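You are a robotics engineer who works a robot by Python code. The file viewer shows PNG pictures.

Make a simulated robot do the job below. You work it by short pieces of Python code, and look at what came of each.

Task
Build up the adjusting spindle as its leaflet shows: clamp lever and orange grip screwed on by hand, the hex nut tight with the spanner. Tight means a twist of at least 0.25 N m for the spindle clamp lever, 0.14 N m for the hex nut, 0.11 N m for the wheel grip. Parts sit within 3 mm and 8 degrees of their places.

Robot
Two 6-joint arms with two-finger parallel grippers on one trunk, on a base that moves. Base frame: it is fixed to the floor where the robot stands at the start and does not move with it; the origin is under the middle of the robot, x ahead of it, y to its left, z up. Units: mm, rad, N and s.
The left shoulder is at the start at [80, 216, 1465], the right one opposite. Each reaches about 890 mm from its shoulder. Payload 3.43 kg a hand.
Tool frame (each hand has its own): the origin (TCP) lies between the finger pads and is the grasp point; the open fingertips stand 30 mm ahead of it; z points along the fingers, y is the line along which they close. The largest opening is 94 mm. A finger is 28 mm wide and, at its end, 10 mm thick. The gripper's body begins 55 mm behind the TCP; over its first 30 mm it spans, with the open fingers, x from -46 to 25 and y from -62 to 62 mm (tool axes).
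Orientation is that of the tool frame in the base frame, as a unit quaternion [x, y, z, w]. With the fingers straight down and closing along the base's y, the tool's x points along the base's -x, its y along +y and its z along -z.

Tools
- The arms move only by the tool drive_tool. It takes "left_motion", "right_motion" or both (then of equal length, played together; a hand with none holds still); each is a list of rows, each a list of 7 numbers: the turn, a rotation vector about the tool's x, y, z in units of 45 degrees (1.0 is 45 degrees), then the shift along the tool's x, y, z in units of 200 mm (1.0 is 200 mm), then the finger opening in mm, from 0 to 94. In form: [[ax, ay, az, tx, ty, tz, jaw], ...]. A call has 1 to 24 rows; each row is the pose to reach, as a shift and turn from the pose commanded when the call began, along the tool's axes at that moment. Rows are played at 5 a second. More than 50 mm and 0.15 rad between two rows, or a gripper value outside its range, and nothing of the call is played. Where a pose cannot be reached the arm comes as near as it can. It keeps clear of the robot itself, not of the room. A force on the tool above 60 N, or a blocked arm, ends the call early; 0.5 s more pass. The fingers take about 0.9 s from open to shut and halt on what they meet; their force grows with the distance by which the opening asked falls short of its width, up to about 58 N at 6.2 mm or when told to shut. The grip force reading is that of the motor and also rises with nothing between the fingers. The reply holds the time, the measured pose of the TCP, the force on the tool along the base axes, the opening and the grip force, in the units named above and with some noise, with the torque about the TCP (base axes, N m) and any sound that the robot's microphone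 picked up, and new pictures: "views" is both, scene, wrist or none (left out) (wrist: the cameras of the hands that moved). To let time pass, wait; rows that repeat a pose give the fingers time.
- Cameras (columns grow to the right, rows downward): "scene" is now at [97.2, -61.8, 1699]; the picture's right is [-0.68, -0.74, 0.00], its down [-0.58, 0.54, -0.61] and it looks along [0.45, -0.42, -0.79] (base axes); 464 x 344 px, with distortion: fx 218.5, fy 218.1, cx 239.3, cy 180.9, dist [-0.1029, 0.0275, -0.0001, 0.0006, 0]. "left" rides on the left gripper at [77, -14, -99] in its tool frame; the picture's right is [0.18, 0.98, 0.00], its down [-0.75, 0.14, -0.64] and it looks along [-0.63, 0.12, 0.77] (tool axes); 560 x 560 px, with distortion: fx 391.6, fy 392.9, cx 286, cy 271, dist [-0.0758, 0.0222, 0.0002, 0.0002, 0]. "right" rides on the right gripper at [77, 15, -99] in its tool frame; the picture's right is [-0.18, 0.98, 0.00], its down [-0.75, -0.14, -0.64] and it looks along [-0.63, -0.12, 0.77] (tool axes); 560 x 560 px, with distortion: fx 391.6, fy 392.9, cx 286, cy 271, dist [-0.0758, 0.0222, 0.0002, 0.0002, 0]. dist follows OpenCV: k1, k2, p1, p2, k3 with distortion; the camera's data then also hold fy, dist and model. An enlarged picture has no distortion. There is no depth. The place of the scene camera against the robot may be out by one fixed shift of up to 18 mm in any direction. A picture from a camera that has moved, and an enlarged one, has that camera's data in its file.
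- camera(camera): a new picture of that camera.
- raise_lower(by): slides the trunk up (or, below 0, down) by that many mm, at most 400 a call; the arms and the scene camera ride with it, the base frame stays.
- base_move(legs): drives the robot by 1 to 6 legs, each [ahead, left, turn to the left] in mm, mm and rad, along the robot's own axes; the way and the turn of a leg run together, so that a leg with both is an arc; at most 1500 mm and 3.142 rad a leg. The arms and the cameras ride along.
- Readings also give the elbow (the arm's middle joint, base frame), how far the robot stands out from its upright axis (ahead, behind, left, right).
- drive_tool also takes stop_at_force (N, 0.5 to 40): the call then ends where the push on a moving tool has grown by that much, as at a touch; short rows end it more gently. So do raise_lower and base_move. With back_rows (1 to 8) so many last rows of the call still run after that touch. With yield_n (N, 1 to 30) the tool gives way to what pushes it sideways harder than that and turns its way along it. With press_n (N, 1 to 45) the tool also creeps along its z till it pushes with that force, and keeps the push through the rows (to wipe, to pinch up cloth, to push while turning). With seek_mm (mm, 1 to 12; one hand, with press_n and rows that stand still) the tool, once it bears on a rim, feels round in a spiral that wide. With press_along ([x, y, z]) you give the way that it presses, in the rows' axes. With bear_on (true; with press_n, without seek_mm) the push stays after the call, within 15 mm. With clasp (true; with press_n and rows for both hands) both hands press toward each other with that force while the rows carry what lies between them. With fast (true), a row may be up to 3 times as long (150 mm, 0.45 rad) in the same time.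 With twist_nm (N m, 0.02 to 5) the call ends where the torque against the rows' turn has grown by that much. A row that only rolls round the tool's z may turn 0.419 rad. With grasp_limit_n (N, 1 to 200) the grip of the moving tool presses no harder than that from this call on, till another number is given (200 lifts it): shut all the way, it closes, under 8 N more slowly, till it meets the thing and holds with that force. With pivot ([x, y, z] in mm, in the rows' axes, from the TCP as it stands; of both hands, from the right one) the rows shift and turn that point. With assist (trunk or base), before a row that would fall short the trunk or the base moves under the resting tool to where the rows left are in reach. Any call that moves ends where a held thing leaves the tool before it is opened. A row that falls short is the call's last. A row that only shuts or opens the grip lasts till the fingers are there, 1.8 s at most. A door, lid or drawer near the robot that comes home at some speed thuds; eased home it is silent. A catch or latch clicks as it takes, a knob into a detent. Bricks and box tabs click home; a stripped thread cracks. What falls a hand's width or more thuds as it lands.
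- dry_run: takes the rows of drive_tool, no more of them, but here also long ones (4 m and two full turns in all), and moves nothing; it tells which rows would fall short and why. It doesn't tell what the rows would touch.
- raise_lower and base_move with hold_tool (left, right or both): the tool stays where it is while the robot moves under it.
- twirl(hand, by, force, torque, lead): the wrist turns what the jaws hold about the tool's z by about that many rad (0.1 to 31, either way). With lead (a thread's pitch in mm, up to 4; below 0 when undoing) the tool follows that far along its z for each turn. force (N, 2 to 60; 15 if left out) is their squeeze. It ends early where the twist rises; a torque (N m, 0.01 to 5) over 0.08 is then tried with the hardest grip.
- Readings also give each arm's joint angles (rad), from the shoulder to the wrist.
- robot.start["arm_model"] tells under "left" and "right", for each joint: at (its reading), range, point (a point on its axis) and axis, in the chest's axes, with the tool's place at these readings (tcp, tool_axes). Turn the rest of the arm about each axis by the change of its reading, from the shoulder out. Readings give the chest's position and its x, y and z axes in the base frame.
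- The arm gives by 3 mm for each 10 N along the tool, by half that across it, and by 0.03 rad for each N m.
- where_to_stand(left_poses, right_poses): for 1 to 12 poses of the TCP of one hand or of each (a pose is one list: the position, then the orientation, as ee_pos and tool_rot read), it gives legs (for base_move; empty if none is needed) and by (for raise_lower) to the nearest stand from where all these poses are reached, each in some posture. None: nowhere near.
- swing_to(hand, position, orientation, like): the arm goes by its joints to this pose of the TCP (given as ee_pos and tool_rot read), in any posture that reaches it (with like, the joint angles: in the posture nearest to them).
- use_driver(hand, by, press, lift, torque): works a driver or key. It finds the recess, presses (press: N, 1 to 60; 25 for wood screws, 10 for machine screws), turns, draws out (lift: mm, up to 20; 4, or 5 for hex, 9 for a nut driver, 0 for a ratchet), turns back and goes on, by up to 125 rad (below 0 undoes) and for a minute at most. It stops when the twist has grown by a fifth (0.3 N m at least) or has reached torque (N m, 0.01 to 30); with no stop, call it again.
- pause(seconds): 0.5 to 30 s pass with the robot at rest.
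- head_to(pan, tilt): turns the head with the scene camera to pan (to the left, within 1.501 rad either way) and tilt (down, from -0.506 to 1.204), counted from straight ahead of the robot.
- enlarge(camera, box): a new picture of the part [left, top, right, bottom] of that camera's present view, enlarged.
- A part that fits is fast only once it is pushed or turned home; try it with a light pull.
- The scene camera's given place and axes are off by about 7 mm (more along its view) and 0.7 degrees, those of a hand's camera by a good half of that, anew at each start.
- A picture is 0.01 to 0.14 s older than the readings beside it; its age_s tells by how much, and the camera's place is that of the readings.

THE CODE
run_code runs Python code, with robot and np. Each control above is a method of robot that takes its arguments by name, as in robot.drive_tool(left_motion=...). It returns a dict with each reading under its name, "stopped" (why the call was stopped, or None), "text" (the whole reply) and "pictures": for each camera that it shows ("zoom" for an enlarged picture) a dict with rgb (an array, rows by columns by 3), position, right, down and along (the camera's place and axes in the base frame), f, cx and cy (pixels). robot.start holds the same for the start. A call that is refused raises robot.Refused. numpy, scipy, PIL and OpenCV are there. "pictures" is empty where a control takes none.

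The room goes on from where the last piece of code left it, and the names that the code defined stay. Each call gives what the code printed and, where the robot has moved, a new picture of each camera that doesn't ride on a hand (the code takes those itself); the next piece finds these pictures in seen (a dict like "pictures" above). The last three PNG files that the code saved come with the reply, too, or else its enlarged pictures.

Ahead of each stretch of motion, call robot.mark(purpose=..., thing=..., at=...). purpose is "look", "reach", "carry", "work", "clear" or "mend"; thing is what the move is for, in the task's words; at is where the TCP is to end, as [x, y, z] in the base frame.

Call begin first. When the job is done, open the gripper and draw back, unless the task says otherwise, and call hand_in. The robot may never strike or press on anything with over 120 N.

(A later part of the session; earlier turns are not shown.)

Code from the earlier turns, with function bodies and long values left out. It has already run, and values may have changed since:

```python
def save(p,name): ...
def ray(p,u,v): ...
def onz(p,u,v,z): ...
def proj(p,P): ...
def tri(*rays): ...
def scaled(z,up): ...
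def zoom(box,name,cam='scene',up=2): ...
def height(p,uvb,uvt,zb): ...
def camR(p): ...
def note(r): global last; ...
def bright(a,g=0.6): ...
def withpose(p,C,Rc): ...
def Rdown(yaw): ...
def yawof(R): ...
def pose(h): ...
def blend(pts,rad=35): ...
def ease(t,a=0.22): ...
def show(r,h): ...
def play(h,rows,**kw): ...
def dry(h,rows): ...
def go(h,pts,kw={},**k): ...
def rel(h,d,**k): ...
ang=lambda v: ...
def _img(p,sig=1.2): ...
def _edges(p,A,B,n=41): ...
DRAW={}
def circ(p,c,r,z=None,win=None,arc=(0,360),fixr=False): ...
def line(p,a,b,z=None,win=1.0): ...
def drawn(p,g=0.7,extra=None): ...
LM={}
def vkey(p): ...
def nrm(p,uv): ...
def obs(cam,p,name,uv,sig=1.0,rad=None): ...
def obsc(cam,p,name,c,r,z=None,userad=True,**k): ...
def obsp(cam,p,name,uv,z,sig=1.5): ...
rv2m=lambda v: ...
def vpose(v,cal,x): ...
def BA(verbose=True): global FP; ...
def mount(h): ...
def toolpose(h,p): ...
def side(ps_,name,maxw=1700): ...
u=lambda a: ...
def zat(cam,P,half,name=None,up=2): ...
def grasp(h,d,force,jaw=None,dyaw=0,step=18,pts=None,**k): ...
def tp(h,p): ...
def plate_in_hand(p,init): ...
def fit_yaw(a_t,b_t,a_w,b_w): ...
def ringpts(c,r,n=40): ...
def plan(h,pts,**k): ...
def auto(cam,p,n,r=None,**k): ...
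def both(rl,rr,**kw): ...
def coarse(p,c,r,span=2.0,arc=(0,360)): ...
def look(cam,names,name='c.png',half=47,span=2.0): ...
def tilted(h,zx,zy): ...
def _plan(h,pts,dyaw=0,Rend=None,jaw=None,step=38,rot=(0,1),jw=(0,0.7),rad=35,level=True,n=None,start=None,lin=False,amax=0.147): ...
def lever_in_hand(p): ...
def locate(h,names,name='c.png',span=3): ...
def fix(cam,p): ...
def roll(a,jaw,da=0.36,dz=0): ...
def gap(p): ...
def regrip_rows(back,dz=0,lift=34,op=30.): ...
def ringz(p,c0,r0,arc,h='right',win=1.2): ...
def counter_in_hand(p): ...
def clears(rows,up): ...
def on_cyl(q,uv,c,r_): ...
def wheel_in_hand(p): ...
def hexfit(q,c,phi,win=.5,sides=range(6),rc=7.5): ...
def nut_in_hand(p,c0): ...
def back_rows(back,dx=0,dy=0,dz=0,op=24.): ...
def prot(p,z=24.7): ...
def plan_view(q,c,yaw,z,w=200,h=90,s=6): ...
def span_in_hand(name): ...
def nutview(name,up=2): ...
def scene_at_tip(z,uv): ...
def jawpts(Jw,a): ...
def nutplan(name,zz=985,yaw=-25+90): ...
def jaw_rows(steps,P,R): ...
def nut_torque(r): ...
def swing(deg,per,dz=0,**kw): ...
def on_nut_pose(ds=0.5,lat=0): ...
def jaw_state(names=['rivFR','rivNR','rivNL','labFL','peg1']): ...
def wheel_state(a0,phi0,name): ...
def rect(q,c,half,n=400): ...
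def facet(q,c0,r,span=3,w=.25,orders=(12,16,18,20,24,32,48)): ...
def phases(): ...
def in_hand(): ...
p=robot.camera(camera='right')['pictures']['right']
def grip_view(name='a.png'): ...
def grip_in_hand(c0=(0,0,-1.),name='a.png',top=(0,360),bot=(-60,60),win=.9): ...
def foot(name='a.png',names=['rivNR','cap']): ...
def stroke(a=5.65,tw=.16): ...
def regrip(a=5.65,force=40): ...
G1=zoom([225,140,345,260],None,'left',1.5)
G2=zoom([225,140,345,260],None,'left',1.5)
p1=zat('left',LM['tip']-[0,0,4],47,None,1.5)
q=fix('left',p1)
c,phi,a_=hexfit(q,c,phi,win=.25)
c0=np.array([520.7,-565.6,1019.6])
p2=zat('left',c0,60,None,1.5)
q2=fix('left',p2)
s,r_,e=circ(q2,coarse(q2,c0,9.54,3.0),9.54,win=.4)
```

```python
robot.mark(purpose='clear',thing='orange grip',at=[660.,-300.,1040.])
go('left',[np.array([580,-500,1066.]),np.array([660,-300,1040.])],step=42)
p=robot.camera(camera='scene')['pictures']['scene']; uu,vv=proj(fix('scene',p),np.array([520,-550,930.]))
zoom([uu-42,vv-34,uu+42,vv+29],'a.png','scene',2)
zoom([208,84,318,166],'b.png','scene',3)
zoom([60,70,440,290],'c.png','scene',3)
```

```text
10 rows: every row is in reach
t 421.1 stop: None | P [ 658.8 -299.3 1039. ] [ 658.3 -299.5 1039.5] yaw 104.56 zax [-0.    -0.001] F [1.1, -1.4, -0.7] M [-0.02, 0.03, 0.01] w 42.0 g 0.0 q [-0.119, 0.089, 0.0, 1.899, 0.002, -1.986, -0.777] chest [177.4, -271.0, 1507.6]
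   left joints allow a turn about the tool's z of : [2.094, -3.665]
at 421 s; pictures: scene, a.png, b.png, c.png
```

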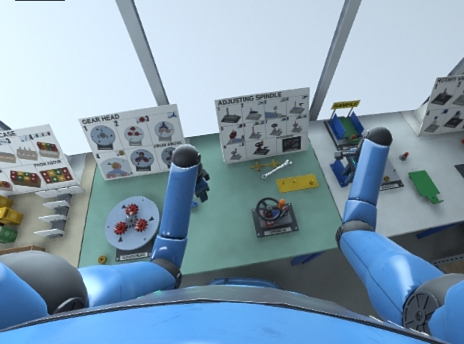

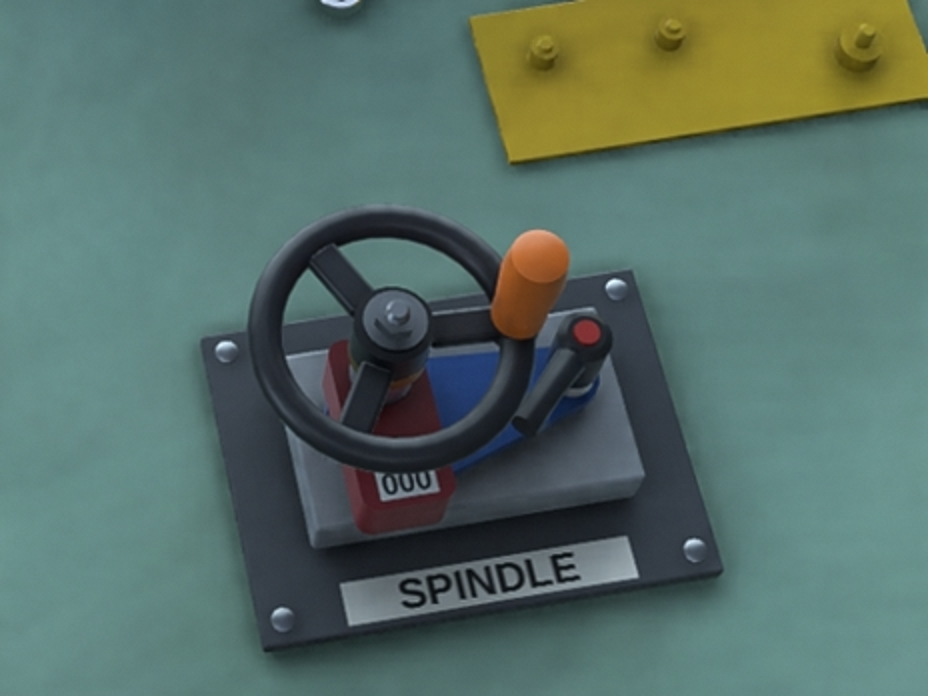

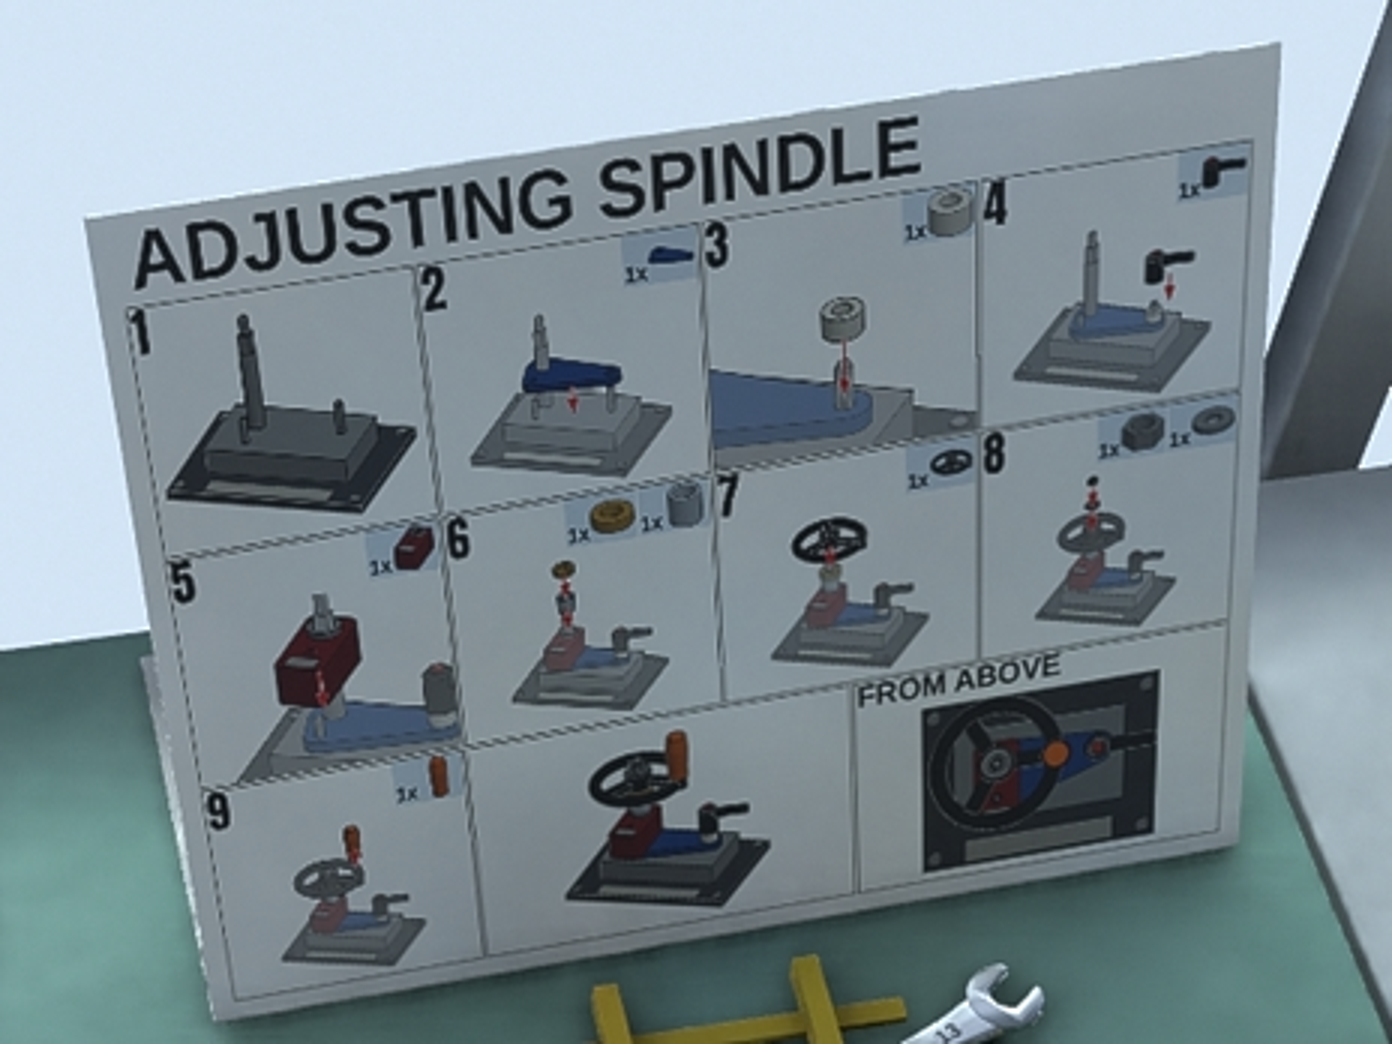

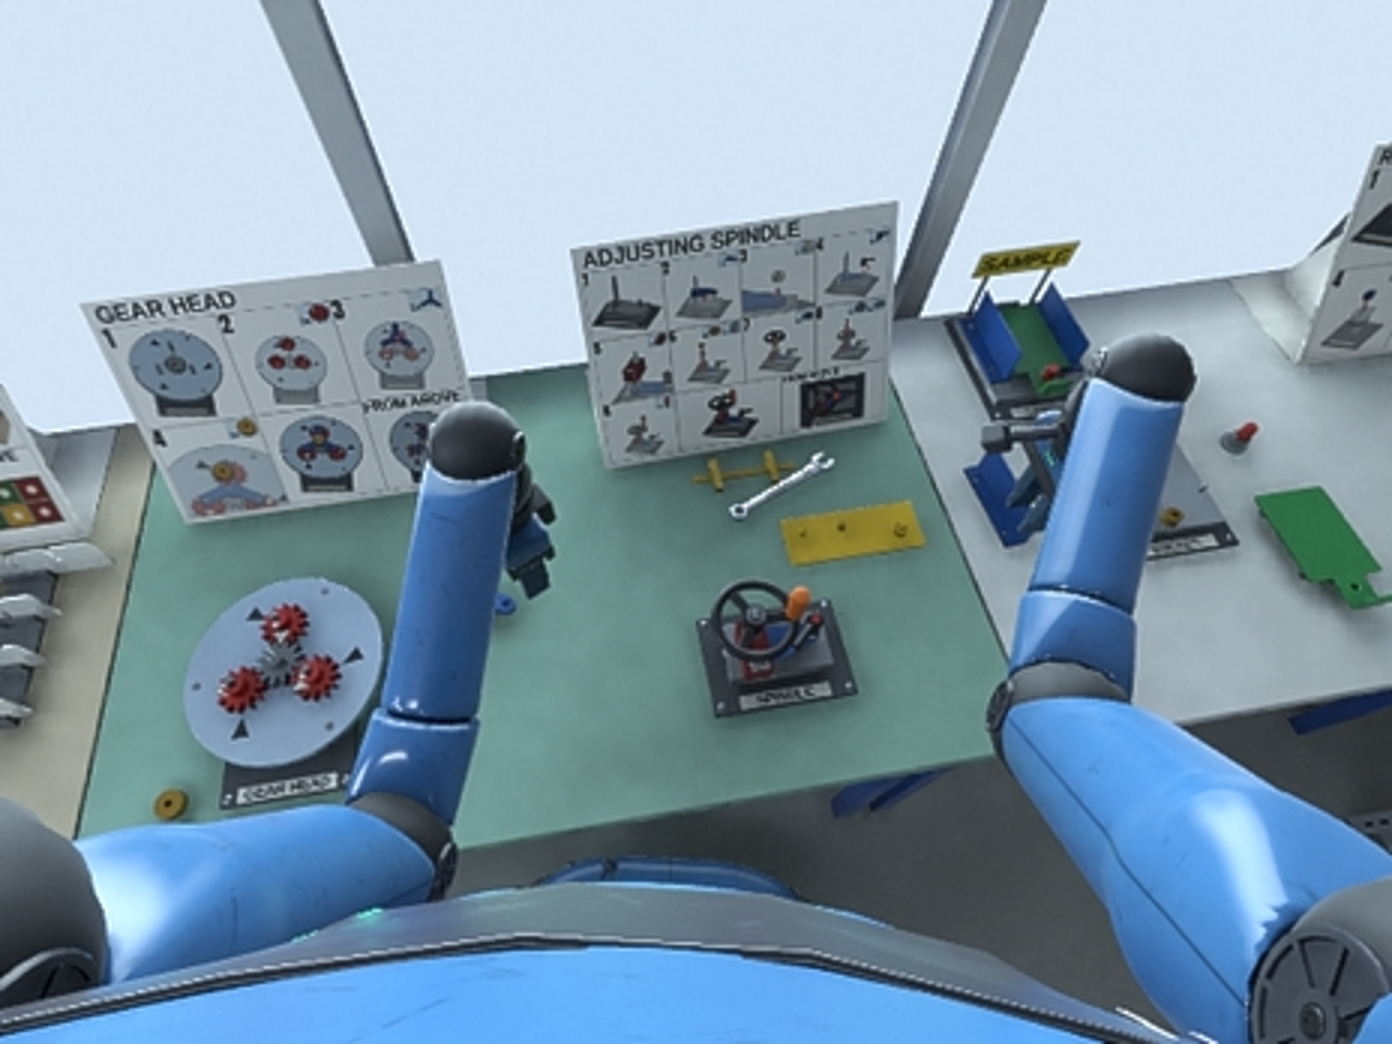

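Request:
hand_in()

```text
Handed in.
```

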